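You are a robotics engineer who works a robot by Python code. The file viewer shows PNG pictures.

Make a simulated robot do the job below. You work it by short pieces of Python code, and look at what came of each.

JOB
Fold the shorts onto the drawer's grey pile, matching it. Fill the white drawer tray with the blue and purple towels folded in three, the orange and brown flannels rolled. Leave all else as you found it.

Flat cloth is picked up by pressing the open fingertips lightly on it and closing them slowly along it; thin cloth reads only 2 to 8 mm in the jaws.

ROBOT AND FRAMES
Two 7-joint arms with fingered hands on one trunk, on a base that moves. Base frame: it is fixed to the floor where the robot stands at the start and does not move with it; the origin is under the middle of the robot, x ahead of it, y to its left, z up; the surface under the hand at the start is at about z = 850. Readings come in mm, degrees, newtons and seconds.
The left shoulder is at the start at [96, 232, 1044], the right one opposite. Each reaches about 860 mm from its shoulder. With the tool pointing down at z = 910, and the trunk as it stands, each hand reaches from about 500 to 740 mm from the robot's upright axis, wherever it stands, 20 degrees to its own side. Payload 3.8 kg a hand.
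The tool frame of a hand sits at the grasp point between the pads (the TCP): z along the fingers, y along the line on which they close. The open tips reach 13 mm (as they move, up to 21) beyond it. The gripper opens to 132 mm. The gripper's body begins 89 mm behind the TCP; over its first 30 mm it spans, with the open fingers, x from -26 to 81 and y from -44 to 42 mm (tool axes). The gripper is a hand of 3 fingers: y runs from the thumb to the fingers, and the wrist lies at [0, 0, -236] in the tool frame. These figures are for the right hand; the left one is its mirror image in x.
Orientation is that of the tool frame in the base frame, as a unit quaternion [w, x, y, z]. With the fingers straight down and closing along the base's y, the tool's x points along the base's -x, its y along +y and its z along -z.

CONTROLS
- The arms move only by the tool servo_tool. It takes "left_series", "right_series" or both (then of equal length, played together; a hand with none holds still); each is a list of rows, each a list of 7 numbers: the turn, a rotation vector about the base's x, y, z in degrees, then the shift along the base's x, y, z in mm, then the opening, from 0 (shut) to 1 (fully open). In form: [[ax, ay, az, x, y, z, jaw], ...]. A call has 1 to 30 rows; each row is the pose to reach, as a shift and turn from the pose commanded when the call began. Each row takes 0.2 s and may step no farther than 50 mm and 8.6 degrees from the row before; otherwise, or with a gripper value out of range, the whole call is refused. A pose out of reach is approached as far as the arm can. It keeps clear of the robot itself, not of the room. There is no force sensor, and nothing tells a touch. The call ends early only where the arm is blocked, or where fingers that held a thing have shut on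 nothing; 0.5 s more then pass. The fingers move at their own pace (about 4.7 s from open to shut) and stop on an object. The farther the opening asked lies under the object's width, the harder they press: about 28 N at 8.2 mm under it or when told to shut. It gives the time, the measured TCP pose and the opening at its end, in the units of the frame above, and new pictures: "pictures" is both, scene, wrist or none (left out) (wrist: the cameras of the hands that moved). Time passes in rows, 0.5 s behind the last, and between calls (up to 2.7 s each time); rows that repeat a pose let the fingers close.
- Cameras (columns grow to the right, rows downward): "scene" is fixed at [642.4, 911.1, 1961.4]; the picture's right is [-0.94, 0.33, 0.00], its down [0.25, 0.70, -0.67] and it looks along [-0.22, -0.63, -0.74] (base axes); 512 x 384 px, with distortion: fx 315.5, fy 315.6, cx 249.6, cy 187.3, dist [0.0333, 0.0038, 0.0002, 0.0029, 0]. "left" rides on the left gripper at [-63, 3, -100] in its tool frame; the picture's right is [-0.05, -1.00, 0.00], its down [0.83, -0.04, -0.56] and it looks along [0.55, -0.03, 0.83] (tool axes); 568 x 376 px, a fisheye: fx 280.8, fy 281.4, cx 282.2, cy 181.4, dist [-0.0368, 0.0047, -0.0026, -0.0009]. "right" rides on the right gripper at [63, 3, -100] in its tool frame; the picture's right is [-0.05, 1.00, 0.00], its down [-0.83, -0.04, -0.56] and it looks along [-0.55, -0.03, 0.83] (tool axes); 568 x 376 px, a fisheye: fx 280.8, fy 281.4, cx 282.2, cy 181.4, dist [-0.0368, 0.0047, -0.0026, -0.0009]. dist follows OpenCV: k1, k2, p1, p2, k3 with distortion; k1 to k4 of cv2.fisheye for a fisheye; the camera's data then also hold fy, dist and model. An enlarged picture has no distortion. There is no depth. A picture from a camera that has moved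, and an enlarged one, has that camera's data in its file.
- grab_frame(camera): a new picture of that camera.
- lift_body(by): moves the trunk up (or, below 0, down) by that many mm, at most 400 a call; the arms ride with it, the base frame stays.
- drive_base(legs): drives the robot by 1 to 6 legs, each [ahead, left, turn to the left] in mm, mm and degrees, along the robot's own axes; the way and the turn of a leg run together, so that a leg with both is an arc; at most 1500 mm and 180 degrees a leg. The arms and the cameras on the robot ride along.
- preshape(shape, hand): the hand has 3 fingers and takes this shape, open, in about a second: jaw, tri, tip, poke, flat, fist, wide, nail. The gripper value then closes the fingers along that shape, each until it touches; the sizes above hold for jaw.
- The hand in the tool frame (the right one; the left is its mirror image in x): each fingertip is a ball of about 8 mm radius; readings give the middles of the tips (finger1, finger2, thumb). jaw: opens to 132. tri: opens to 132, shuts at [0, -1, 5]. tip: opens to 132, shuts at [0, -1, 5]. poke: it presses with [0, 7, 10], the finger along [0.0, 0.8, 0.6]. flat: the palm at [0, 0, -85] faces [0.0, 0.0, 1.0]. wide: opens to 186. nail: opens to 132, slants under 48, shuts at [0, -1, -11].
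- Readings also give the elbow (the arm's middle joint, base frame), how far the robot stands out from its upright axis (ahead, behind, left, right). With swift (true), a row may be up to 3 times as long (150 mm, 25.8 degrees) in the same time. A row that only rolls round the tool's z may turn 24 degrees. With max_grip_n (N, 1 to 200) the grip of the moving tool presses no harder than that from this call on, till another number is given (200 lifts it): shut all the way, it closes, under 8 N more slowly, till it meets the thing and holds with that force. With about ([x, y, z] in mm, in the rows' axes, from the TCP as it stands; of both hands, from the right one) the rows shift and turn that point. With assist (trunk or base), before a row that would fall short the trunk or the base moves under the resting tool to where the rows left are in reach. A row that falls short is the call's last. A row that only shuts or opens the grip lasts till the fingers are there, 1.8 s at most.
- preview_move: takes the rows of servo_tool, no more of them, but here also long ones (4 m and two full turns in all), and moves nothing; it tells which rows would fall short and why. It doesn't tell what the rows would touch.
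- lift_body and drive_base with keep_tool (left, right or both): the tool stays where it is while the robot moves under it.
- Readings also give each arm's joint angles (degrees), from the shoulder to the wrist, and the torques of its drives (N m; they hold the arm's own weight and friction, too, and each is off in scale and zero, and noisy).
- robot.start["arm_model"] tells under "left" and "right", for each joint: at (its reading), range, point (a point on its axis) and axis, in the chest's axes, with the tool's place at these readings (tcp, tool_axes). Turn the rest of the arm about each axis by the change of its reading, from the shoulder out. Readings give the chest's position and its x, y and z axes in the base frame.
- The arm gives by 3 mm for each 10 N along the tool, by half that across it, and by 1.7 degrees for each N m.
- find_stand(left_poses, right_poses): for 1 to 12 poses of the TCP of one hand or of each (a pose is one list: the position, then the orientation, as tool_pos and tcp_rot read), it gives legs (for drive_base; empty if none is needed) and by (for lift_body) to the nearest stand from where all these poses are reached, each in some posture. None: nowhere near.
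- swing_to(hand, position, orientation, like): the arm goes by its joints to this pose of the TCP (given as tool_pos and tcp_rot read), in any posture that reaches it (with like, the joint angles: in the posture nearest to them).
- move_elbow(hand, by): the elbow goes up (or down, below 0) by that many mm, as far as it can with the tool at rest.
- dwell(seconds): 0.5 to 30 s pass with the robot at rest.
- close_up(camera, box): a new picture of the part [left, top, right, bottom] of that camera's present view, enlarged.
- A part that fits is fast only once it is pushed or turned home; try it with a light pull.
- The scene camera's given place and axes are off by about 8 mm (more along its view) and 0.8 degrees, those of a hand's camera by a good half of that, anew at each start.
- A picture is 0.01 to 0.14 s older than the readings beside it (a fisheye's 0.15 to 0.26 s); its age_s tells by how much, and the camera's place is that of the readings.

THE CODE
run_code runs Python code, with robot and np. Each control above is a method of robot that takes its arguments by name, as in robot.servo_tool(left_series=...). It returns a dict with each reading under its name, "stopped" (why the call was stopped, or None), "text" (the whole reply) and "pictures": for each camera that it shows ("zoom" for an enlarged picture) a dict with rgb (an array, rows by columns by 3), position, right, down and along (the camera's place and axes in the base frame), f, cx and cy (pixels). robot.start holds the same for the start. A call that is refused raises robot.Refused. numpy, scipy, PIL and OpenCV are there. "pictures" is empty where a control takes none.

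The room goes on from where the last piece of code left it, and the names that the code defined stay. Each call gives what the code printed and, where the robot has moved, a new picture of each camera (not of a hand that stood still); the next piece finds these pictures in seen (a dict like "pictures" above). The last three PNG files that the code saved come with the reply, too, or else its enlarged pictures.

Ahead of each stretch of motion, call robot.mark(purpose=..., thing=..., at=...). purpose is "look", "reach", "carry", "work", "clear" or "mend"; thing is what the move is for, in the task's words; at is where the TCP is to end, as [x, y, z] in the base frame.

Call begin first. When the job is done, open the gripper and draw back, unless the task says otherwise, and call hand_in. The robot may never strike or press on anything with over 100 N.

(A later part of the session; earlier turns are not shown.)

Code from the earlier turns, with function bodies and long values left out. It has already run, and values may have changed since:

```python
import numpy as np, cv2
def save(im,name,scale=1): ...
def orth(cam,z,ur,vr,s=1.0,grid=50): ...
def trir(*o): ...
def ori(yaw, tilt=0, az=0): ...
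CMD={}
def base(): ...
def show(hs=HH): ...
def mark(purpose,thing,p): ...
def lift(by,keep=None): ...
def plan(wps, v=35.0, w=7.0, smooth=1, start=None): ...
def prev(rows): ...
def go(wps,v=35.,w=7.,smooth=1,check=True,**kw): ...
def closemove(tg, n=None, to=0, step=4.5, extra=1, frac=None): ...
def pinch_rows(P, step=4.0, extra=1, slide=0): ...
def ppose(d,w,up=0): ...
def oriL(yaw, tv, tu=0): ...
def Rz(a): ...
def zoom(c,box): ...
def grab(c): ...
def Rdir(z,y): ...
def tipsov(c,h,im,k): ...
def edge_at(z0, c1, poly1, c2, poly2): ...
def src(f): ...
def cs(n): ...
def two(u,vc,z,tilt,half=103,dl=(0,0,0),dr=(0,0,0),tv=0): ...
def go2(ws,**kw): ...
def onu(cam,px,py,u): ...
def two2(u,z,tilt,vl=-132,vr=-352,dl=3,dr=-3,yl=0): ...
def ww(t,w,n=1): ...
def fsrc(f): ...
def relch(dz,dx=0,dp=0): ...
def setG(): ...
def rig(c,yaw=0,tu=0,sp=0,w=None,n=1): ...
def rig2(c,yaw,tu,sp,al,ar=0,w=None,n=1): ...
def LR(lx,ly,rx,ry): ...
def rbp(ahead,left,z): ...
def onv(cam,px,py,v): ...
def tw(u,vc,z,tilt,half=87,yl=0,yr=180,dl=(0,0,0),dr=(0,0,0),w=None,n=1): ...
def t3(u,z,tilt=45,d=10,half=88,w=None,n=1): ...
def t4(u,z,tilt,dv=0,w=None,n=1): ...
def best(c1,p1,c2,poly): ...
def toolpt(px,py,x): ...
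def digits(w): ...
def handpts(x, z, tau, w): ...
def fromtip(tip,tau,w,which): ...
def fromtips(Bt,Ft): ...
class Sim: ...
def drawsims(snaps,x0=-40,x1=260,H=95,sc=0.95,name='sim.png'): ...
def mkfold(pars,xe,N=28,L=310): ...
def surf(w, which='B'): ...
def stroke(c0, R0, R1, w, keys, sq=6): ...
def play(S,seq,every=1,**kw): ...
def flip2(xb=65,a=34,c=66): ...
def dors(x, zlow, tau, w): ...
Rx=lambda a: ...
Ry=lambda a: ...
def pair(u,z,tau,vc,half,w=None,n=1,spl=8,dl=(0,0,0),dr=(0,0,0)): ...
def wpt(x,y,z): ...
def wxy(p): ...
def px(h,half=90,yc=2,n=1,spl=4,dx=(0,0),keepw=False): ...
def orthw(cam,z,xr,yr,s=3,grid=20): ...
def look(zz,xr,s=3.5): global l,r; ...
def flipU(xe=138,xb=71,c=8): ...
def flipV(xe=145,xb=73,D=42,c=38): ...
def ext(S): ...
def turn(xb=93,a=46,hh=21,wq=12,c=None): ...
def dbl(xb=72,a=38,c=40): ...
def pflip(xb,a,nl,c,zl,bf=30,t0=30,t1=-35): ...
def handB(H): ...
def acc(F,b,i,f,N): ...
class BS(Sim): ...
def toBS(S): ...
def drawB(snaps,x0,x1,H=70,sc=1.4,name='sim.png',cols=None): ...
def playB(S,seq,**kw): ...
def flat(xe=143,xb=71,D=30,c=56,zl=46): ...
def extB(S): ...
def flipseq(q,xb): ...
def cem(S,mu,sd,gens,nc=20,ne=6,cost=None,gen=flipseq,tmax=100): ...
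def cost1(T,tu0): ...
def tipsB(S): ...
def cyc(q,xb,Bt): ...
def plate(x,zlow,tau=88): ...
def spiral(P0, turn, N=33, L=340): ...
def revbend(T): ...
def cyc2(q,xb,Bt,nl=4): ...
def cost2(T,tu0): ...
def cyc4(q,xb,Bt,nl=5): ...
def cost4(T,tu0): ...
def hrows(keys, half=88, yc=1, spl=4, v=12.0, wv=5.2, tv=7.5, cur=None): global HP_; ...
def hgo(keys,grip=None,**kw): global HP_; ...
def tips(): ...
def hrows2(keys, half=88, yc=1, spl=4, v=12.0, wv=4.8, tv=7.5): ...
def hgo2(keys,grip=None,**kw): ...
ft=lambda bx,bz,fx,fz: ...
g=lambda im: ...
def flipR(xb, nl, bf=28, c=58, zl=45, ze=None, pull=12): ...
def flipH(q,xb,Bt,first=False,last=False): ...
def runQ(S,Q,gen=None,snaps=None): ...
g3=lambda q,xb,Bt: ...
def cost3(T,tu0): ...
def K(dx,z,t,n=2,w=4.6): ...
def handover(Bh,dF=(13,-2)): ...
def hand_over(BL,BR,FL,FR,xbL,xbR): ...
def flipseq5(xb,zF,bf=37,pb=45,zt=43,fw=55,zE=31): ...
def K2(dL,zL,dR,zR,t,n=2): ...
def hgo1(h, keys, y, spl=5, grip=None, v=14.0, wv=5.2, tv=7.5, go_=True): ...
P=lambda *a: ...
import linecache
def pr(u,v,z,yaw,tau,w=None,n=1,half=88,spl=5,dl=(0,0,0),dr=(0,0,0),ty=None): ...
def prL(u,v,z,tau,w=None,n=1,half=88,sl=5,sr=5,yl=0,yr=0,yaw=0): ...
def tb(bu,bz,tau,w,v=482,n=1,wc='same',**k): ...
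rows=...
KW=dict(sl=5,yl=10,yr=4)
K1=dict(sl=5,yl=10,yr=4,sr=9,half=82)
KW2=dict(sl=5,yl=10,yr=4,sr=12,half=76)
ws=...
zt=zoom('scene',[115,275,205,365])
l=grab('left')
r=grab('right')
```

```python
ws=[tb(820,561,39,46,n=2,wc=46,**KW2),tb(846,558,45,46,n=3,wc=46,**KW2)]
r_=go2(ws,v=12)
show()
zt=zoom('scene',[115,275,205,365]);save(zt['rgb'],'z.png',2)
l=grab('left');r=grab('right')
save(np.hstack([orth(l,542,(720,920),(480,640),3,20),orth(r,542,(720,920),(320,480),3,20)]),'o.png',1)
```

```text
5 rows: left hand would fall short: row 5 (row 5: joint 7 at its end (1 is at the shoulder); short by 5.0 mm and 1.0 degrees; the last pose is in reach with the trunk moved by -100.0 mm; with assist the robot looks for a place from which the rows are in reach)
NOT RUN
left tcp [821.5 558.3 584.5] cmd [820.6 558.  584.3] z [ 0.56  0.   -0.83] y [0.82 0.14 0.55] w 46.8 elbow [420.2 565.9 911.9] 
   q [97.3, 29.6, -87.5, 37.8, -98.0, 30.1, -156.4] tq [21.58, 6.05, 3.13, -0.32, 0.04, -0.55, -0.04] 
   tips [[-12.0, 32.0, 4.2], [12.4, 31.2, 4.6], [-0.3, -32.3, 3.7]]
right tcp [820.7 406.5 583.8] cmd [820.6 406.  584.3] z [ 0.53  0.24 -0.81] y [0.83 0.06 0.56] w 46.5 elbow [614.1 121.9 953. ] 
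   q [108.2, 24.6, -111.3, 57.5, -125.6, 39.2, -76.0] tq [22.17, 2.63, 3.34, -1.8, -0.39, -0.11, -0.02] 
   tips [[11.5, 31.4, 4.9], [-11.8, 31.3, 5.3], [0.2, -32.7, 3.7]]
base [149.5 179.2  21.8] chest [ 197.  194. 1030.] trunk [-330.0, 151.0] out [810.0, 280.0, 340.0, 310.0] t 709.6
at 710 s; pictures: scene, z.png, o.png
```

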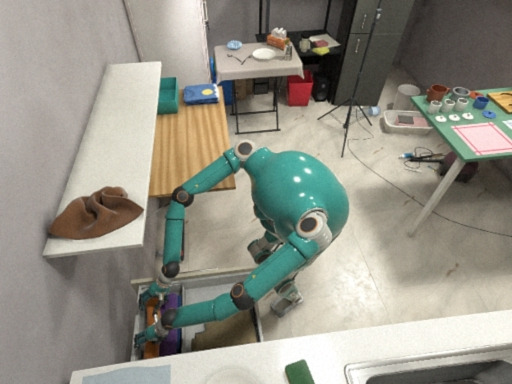

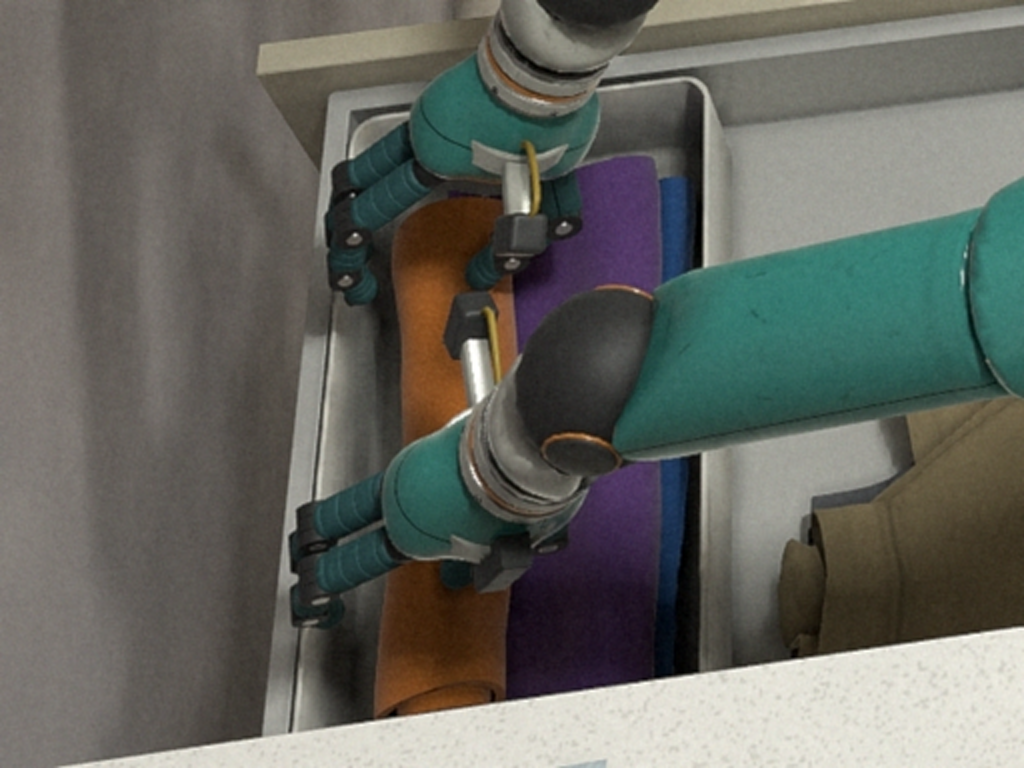

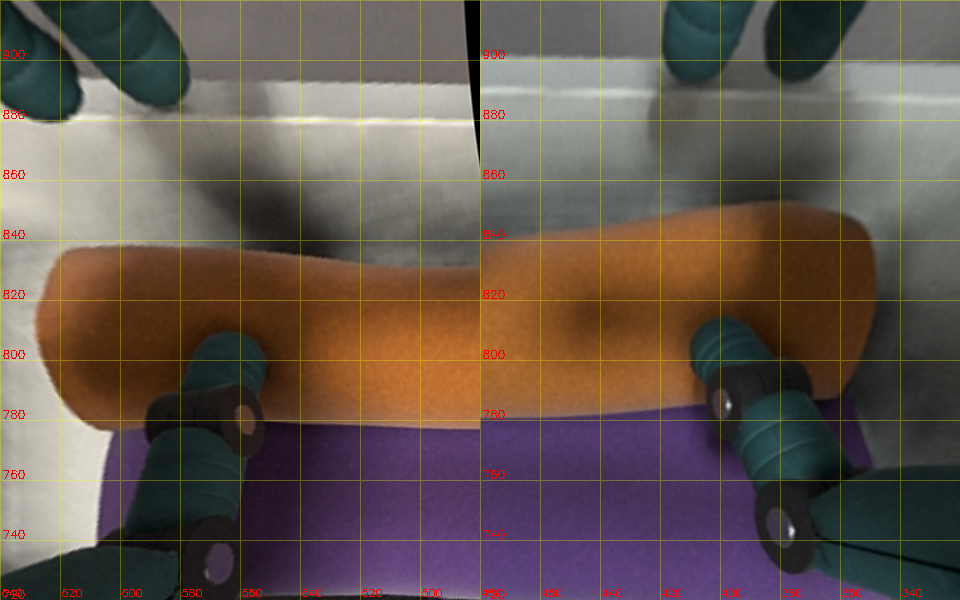

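```python
KW3=dict(sl=5,yl=13,yr=4,sr=12,half=76);KW4=dict(sl=5,yl=17,yr=4,sr=12,half=76)
ws=[tb(820,560,39,46,n=2,wc=46,**KW3),tb(845,556,45,46,n=3,wc=46,**KW4)]
r_=go2(ws,v=12)
show()
zt=zoom('scene',[115,275,205,365]);save(zt['rgb'],'z.png',2)
l=grab('left');r=grab('right')
save(np.hstack([orth(l,542,(720,920),(480,640),3,20),orth(r,542,(720,920),(320,480),3,20)]),'o.png',1)
```

```text
5 rows: every row is in reach
left tcp [863.8 558.7 582. ] cmd [864.1 558.  581.5] z [ 0.7   0.12 -0.7 ] y [0.68 0.21 0.71] w 46.8 elbow [436.  476.3 881.9] 
   q [96.0, 12.6, -85.0, 8.9, -96.2, 18.1, -161.4] tq [21.2, 3.99, 1.12, -0.35, 0.18, -0.76, -0.07] 
   tips [[-12.0, 32.0, 4.2], [12.4, 31.2, 4.6], [-0.3, -32.3, 3.7]]
right tcp [863.6 406.9 582.1] cmd [864.1 406.  581.5] z [ 0.68  0.25 -0.69] y [0.71 0.05 0.71] w 46.2 elbow [600.6 133.8 928.1] 
   q [105.1, 20.6, -113.4, 48.3, -140.2, 37.6, -67.1] tq [22.74, 2.51, 2.79, -2.02, -0.44, 0.25, 0.01] 
   tips [[11.5, 31.4, 4.9], [-11.8, 31.3, 5.3], [0.2, -32.7, 3.7]]
base [149.5 179.2  21.8] chest [ 197.  194. 1030.] trunk [-330.0, 151.0] out [840.0, 280.0, 310.0, 300.0] t 711.1
at 711 s; pictures: scene, right, left, z.png, o.png
```

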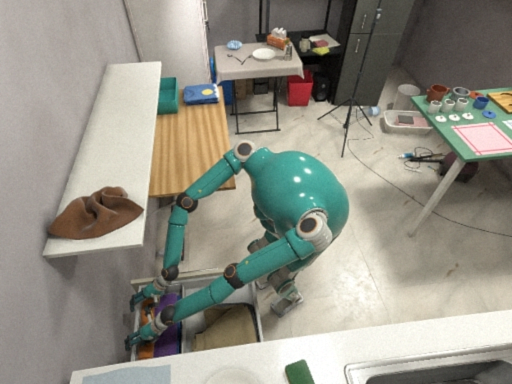

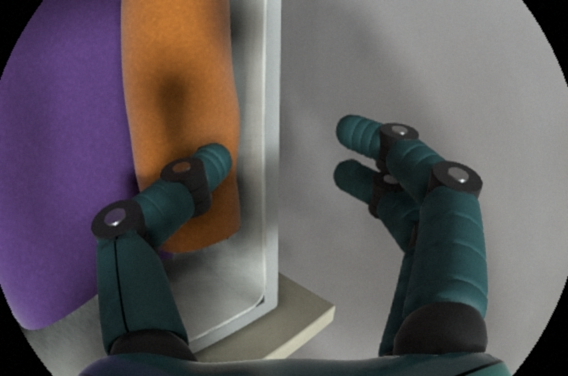

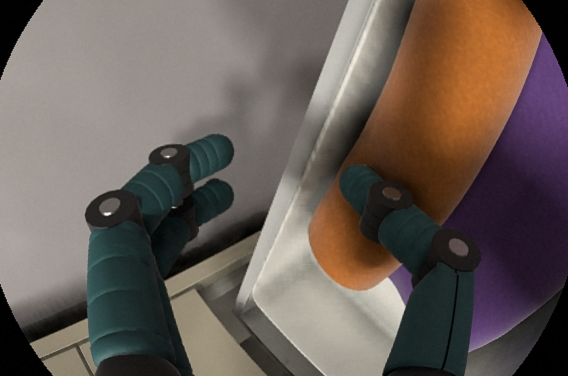

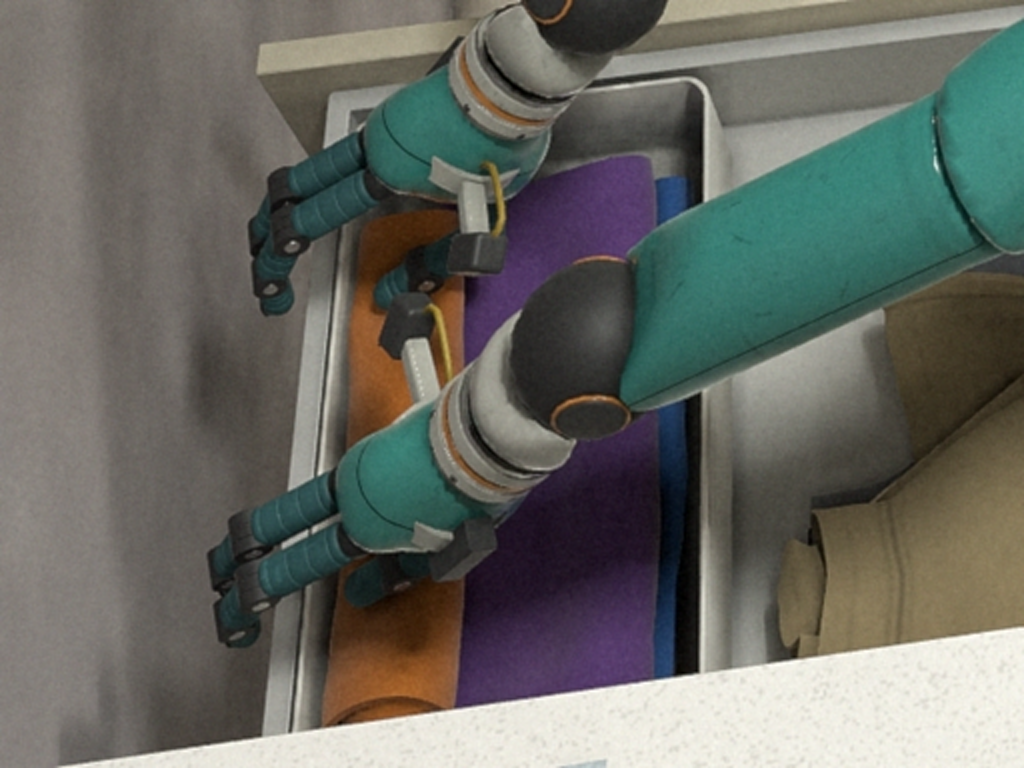

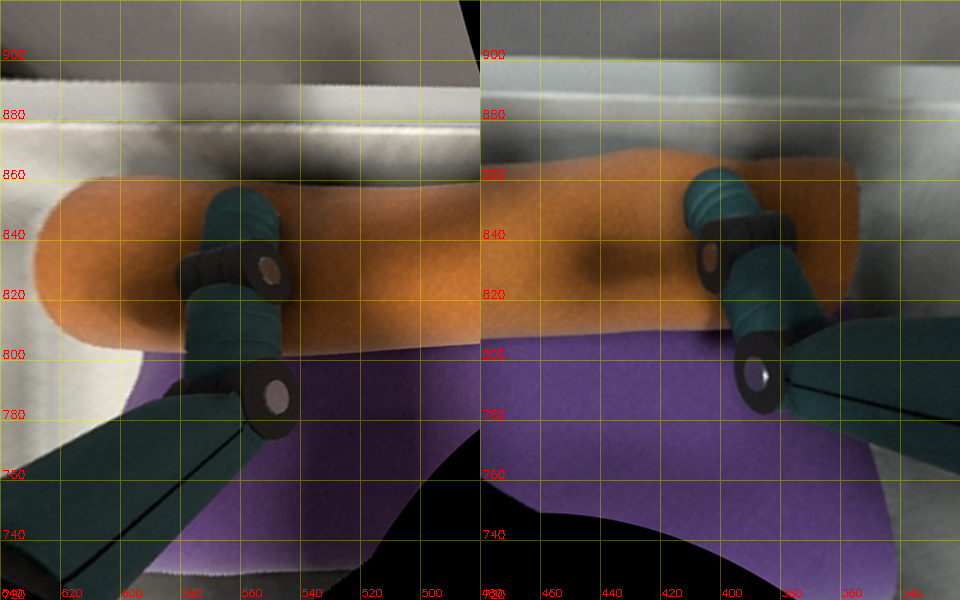

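```python
mark('clear','orange flannel',(805,482,660))
ws=[tb(845,585,45,46,n=2,wc=46,**KW4),tb(822,612,40,46,n=1,wc=46,**KW3),tb(785,640,34,46,n=2,wc=46,**KW2)]
r_=go2(ws,v=25)
zt=zoom('scene',[115,275,205,365]);save(zt['rgb'],'z.png',2)
l=grab('left');r=grab('right')
save(np.hstack([orth(l,542,(680,900),(480,660),3,20),orth(r,542,(680,900),(300,480),3,20)]),'o.png',1)
```

```text
6 rows: every row is in reach
at 713 s; pictures: scene, right, left, z.png, o.png
```

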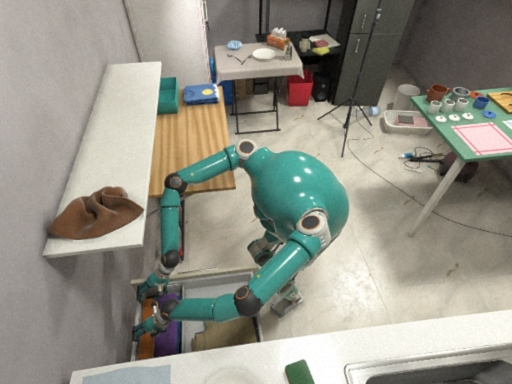

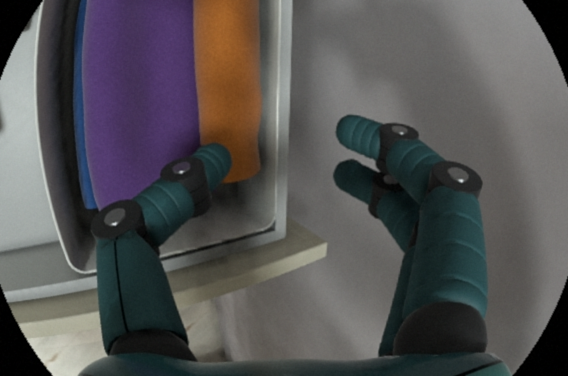

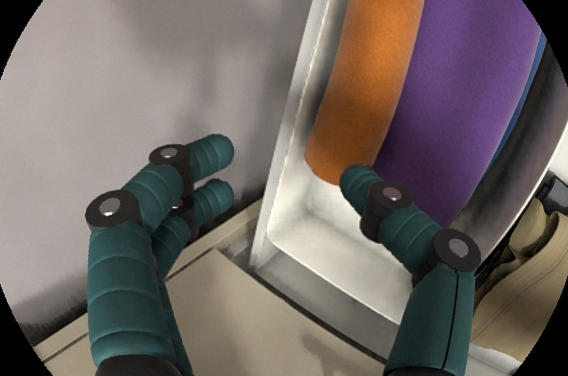

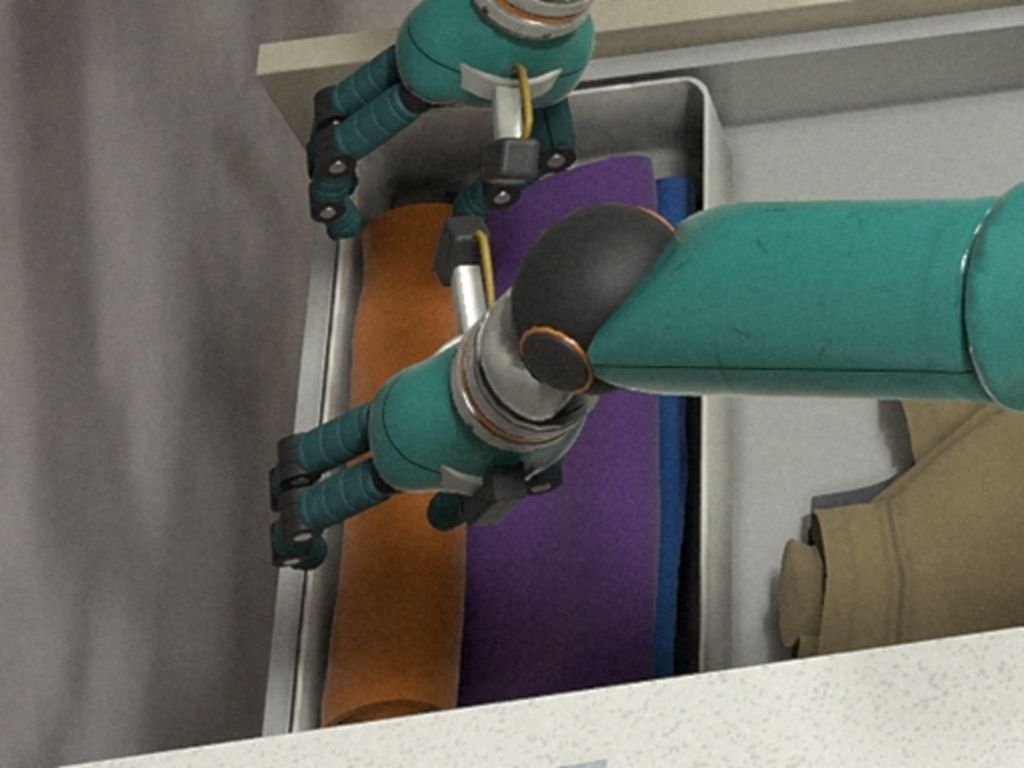

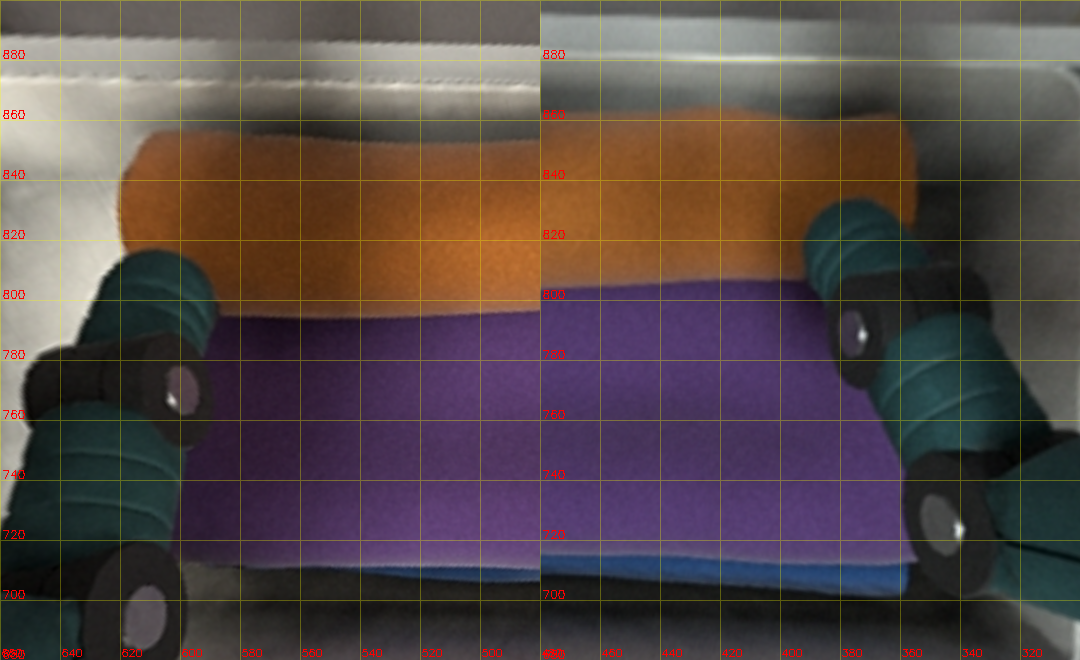

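```python
zb=zoom('scene',[42,170,152,260]);save(zb['rgb'],'z.png',2.5)
sc=grab('scene')
o=orth(zb,1190,(660,980),(150,500),3,20);save(o,'o.png',1)
print(fsrc(orth))
```

```text
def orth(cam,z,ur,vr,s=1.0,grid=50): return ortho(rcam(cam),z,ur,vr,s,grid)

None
at 713 s; pictures: z.png, o.png
```

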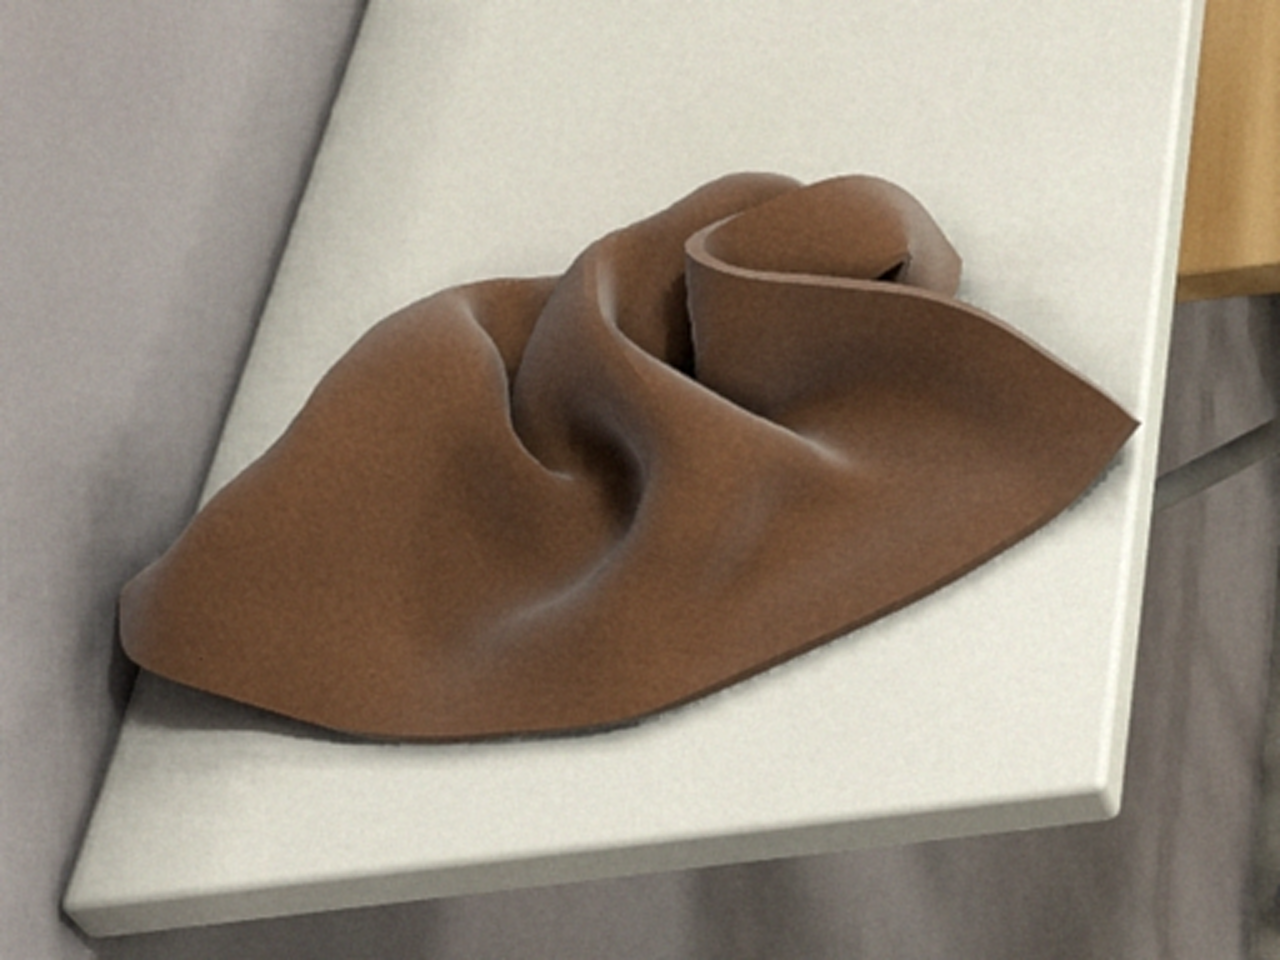

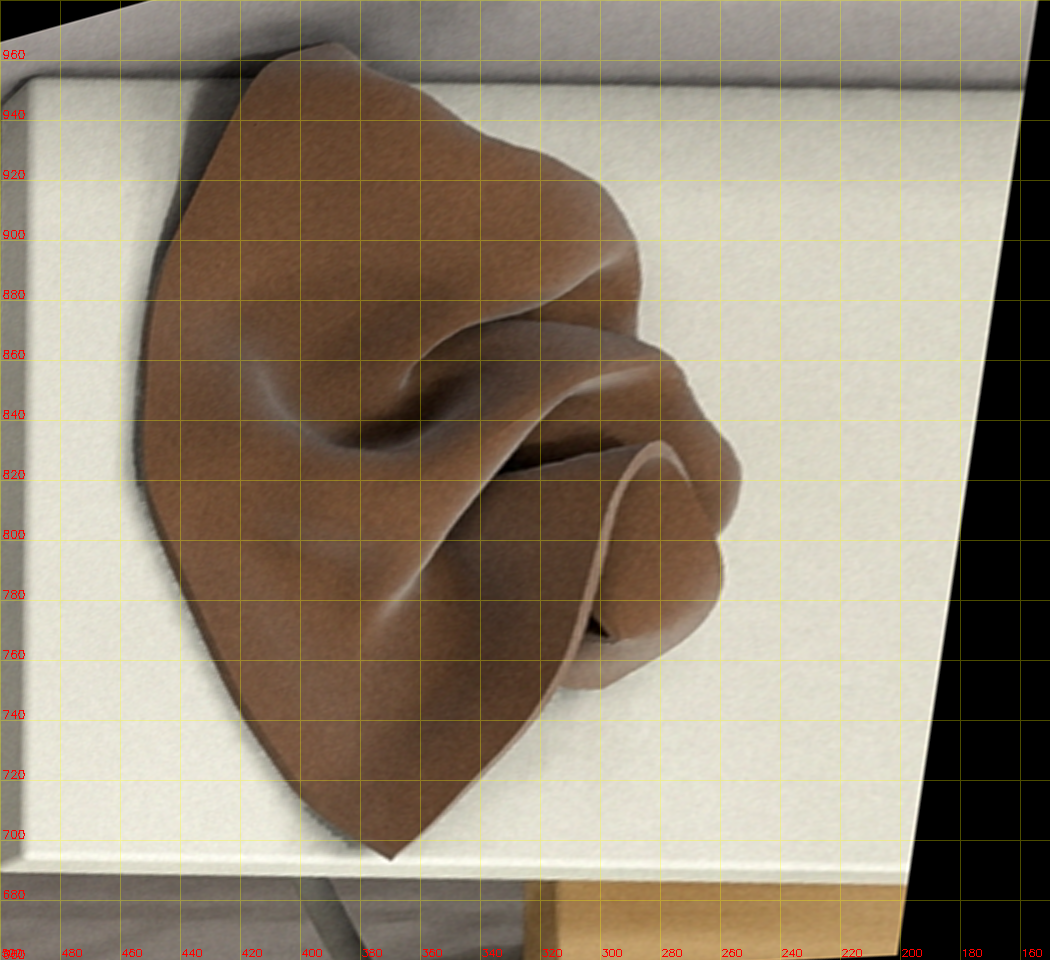

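```python
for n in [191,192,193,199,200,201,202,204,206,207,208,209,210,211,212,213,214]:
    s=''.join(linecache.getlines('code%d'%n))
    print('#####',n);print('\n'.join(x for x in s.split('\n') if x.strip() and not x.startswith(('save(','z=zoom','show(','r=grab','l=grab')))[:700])
for f in (ppose,pinch_rows,closemove,oriL,ori,Rdir,trir,onv): print(fsrc(f))
```

```text
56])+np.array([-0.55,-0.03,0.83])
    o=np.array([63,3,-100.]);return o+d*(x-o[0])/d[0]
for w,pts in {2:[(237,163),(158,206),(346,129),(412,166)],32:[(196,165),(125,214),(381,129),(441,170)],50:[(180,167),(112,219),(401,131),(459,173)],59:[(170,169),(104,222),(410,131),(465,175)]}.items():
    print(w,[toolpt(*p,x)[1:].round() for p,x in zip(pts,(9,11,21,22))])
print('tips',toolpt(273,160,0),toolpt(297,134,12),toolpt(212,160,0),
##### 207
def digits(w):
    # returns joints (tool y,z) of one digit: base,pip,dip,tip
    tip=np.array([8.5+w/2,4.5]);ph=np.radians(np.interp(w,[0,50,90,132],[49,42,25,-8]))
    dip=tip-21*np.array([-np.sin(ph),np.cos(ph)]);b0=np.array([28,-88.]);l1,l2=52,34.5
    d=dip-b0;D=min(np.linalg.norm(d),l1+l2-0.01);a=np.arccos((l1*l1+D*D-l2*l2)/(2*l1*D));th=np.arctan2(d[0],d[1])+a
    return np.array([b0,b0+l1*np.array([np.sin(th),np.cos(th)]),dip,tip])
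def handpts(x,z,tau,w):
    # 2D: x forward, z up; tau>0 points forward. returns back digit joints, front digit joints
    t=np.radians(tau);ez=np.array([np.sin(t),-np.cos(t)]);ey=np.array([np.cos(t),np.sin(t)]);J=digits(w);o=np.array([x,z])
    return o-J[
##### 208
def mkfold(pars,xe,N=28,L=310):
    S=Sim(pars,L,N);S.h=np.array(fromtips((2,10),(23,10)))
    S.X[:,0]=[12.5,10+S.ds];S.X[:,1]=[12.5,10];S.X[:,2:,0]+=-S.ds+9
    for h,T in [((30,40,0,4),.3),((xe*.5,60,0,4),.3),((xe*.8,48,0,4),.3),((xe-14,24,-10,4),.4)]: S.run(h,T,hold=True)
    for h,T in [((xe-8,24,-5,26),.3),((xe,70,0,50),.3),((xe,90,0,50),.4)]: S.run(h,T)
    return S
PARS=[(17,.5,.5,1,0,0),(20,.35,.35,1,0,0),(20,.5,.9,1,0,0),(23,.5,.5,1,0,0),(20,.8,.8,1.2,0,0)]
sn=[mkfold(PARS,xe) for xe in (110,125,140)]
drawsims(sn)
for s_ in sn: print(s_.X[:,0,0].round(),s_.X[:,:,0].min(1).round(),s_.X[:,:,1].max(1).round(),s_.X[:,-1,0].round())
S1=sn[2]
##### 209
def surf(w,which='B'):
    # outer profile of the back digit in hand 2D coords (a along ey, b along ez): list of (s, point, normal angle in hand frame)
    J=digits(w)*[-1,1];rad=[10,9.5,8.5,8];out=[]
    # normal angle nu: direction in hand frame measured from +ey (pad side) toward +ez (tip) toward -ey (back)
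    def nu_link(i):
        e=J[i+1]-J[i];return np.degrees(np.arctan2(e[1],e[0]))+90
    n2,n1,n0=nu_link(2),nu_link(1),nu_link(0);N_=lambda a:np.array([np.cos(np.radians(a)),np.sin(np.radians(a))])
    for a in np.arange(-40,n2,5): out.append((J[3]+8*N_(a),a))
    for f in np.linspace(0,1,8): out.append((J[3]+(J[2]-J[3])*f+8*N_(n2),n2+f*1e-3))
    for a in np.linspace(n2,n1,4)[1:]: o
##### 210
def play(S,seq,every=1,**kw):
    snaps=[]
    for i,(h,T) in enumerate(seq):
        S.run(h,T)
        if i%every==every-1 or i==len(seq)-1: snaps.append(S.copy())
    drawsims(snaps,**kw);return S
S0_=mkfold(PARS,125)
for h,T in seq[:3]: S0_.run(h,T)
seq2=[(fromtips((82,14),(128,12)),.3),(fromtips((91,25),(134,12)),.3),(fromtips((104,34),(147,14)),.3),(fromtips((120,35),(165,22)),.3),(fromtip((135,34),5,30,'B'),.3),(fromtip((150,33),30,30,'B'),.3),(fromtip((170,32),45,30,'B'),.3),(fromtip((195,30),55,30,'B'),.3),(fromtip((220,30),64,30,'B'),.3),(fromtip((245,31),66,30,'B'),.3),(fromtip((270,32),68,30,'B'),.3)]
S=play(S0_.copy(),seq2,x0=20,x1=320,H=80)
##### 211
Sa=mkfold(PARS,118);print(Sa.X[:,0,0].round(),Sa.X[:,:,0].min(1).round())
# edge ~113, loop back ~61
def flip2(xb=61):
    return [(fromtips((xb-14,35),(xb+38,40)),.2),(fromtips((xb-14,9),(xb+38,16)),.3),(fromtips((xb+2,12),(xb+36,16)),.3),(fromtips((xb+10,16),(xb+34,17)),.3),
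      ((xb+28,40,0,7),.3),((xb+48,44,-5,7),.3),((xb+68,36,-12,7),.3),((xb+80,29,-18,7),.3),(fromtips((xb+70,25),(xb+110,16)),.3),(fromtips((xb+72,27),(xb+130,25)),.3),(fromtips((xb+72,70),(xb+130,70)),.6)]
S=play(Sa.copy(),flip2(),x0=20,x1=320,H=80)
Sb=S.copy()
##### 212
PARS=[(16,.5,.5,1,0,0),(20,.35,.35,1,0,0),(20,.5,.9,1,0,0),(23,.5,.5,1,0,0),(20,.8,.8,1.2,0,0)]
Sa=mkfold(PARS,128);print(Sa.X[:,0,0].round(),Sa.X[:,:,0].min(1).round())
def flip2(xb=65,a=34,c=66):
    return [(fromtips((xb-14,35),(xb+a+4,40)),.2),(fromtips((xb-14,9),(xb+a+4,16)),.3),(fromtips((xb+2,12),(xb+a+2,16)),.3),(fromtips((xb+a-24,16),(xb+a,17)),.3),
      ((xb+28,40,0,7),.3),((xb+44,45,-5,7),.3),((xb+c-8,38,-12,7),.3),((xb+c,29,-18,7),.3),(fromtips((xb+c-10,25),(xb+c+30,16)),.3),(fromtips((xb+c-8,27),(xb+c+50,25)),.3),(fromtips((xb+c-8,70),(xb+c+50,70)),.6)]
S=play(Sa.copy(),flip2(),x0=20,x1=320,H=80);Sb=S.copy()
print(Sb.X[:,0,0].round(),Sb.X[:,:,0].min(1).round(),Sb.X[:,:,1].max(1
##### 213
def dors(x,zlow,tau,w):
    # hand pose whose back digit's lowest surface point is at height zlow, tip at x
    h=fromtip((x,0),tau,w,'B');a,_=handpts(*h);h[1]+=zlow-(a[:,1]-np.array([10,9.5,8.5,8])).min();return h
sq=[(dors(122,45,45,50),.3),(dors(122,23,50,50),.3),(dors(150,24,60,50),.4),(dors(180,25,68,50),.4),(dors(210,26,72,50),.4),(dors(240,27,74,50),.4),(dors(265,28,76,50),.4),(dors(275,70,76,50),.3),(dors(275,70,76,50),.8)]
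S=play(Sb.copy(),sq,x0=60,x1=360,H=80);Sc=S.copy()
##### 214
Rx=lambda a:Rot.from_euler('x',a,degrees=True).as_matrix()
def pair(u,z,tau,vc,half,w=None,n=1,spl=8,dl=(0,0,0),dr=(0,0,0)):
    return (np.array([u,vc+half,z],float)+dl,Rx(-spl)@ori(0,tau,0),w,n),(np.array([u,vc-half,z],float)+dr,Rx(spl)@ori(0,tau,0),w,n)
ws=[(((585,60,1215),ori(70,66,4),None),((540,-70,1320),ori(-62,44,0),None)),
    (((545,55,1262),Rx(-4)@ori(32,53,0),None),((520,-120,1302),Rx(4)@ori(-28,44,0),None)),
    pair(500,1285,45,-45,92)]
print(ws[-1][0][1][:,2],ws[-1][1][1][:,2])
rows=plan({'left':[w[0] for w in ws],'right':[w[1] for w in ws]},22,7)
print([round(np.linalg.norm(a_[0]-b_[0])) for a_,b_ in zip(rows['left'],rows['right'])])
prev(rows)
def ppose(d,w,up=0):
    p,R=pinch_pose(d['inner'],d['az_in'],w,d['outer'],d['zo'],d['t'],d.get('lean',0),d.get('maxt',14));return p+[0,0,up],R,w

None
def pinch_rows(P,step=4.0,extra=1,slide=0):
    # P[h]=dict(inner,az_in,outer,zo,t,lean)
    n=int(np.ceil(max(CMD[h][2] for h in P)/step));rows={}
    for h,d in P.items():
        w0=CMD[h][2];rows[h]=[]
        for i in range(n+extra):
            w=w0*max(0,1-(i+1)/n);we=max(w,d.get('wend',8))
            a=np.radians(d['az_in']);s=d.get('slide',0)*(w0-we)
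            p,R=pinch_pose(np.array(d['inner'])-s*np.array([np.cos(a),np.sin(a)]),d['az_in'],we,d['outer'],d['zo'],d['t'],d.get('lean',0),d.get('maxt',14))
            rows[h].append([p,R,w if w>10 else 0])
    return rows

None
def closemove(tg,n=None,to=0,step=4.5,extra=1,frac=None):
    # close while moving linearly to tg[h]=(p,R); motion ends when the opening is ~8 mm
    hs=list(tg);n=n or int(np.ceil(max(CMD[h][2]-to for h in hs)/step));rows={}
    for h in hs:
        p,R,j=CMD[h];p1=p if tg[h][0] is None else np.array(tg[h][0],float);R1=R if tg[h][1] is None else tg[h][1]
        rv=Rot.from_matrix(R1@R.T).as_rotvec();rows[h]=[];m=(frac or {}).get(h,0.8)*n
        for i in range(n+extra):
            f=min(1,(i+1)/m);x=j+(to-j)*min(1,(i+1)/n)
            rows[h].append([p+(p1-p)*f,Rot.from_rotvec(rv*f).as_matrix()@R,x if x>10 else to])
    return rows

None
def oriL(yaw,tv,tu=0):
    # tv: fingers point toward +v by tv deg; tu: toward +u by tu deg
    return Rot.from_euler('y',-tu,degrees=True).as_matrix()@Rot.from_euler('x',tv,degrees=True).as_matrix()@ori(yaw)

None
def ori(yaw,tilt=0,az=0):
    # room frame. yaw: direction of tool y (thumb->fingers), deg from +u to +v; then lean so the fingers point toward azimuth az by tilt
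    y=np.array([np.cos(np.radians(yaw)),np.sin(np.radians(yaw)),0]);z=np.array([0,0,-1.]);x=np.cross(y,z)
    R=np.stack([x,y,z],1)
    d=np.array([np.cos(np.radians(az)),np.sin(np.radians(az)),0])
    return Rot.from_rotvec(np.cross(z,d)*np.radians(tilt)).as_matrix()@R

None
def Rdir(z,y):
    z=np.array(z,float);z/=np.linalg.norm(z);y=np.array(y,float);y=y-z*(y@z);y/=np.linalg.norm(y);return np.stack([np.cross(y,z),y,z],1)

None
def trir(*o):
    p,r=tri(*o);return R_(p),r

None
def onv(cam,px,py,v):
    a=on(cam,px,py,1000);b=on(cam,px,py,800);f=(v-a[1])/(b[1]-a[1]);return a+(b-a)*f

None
at 713 s; pictures: none, as the robot has not moved
```

```python
hd=base()[2]
mark('reach','brown flannel',(640,345,1250))
RL1=Rz(hd)@ori(0,42,0)@Ry(-5);RR1=Rz(hd)@ori(0,42,0)@Ry(8)
r_=go({'left':[((745,530,760),CMD['left'][1],50),((660,470,880),Rz(16)@ori(0,38,0)@Ry(-5),54),(rbp(480,70,1000),RL1,58)],
       'right':[((745,370,760),CMD['right'][1],46),((670,280,870),Rz(14)@ori(0,38,0)@Ry(10),46),(rbp(450,-170,940),RR1,46)]},v=40)
lift(150);show()
```

```text
13 rows: right hand would fall short: row 12, 13 (row 12: joint 4, 6 at its end (1 is at the shoulder); short by 12.0 mm and 1.0 degrees; another posture of the arm reaches the last pose; with assist the robot looks for a place from which the rows are in reach)
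NOT RUN
left tcp [823.1 564.5 884.9] cmd [823.1 564.5 884.9] z [ 0.64  0.04 -0.77] y [0.76 0.12 0.64] w 47.0 elbow [ 382.3  518.  1134. ] 
   q [86.4, 20.5, -83.2, 24.6, -86.2, 36.8, -172.3] tq [22.37, 7.11, 2.34, 0.13, 0.09, -0.61, -0.05] 
   tips [[-12.0, 32.0, 4.2], [12.4, 31.2, 4.6], [-0.3, -32.3, 3.7]]
right tcp [808.6 407.  808.3] cmd [808.6 407.  808.3] z [ 0.53  0.24 -0.81] y [0.83 0.06 0.56] w 46.2 elbow [ 539.9  117.1 1124.1] 
   q [87.9, 14.2, -101.2, 41.1, -110.5, 40.7, -100.7] tq [22.33, 2.87, 2.87, -1.23, -0.32, -0.26, -0.05] 
   tips [[11.5, 31.4, 4.9], [-11.8, 31.3, 5.3], [0.2, -32.7, 3.7]]
base [149.6 179.2  21.8] chest [ 136.  169. 1182.] trunk [-480.0, 1.0] out [810.0, 280.0, 310.0, 310.0] t 715.3
at 715 s; pictures: scene, right, left
```

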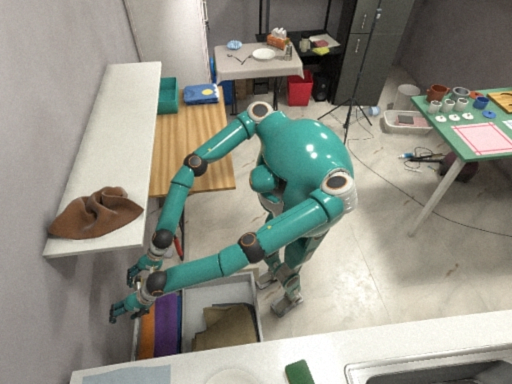

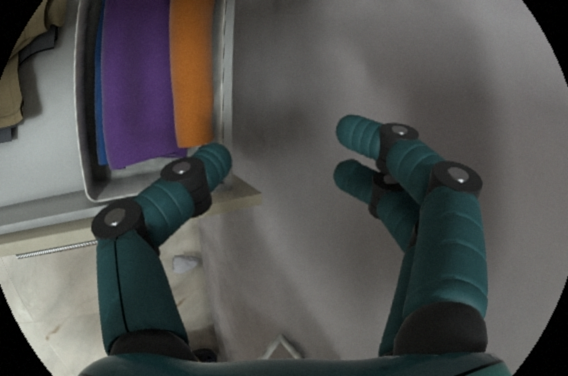

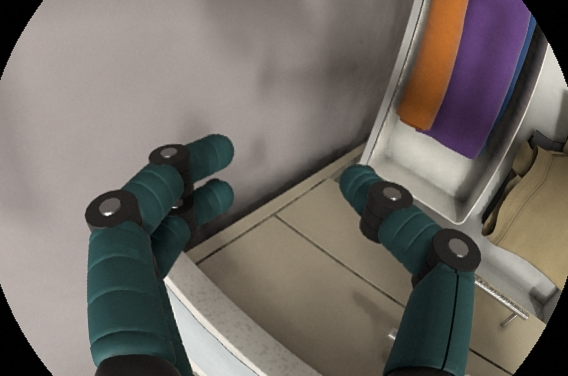

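```python
def brow(Fu,Fv,Fz,tau,w,yaw=30,spl=0):
    R=Rz(yaw)@ori(0,tau,0)@Ry(-spl);return np.array([Fu,Fv,Fz])-R@np.array([0,8.5+w/2,4.5]),R,w
wl=[((720,500,940),Rz(16)@ori(0,44,0)@Ry(-5),50),((610,420,1060),Rz(22)@ori(0,48,0)@Ry(-3),54),((605,350,1190),Rz(28)@ori(0,46,0),58),brow(690,355,1255,42,60)]
wr=[((720,330,880),Rz(12)@ori(0,42,0)@Ry(10),46),((650,230,960),Rz(18)@ori(0,50,0)@Ry(10),46),(rbp(480,-170,1040),Rz(hd)@ori(0,58,0)@Ry(8),46)]
rows=plan({'left':wl,'right':wr},38,7,1);prev(rows)
rows=plan({'left':wl+[brow(724,371,1215,38,60),brow(724,371,1190,38,60),brow(700,365,1190,50,28),brow(687,360,1191,55,4)]},38,7,1);prev(rows)
```

```text
Traceback (most recent call last):
  File "code327", line 5, in <module>
    rows=plan({'left':wl,'right':wr},38,7,1);prev(rows)
  File "code9", line 42, in plan
    x=wps[h][i];p=cur[h][0] if x[0] is None else np.array(x[0],float);R=cur[h][1] if x[1] is None else x[1];j=cur[h][2] if x[2] is None else x[2]
      ~~~~~~^^^
IndexError: list index out of range
at 715 s; pictures: none, as the robot has not moved
```

```python
wr=[((720,330,880),Rz(12)@ori(0,42,0)@Ry(10),46),((660,240,950),Rz(18)@ori(0,50,0)@Ry(10),46),(rbp(490,-160,1020),Rz(hd)@ori(0,56,0)@Ry(8),46),(rbp(485,-170,1040),Rz(hd)@ori(0,58,0)@Ry(8),46)]
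rows=plan({'left':wl,'right':wr},38,7,1);prev(rows)
rows=plan({'left':wl+[brow(724,371,1215,38,60),brow(724,371,1190,38,60),brow(700,365,1190,50,28),brow(687,360,1191,55,4)]},38,7,1);prev(rows)
```

```text
15 rows: every row is in reach
21 rows: every row is in reach
at 715 s; pictures: scene
```

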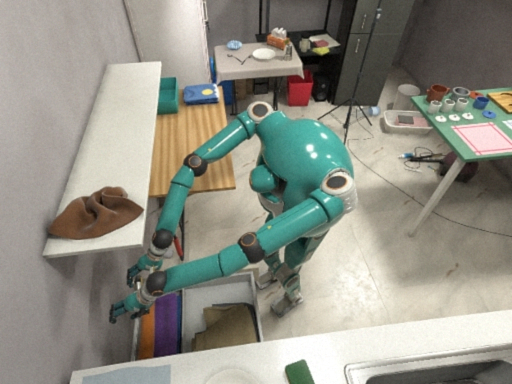

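```python
mark('reach','brown flannel',tuple(wl[-1][0]))
r_=go({'left':wl,'right':wr},v=38)
show()
l=grab('left');save(l['rgb'],'h.png',1.8)
zb=zoom('scene',[42,170,172,280]);save(zb['rgb'],'z.png',2)
save(orth(l,1181,(640,820),(280,460),4,10),'o.png',1)
```

```text
15 rows: every row is in reach
left tcp [ 662.3  338.3 1235.3] cmd [ 662.6  339.2 1232.6] z [ 0.58  0.34 -0.74] y [0.65 0.37 0.67] w 60.0 elbow [ 346.2  494.9 1375.2] 
   q [126.4, 31.3, -78.2, 82.6, -101.1, 91.5, -94.5] tq [18.01, 8.36, 4.24, -2.09, -0.58, -0.39, -0.03] 
   tips [[-12.3, 37.9, 5.6], [12.0, 37.6, 5.2], [-1.2, -38.9, 3.5]]
right tcp [ 662.8  201.2 1043.2] cmd [ 663.   201.5 1040. ] z [ 0.73  0.44 -0.53] y [0.49 0.2  0.85] w 46.2 elbow [ 539.7 -162.6 1308.9] 
   q [110.0, 73.4, -109.8, 140.5, -157.1, 64.0, -66.6] tq [14.55, 1.47, 4.46, -0.25, -0.71, 0.43, -0.08] 
   tips [[11.5, 31.4, 4.9], [-11.8, 31.3, 5.3], [0.2, -32.7, 3.7]]
base [149.6 179.1  21.8] chest [ 135.  169. 1182.] trunk [-480.0, 1.0] out [580.0, 280.0, 310.0, 530.0] t 718.9
at 719 s; pictures: scene, right, left, h.png, z.png, o.png
```

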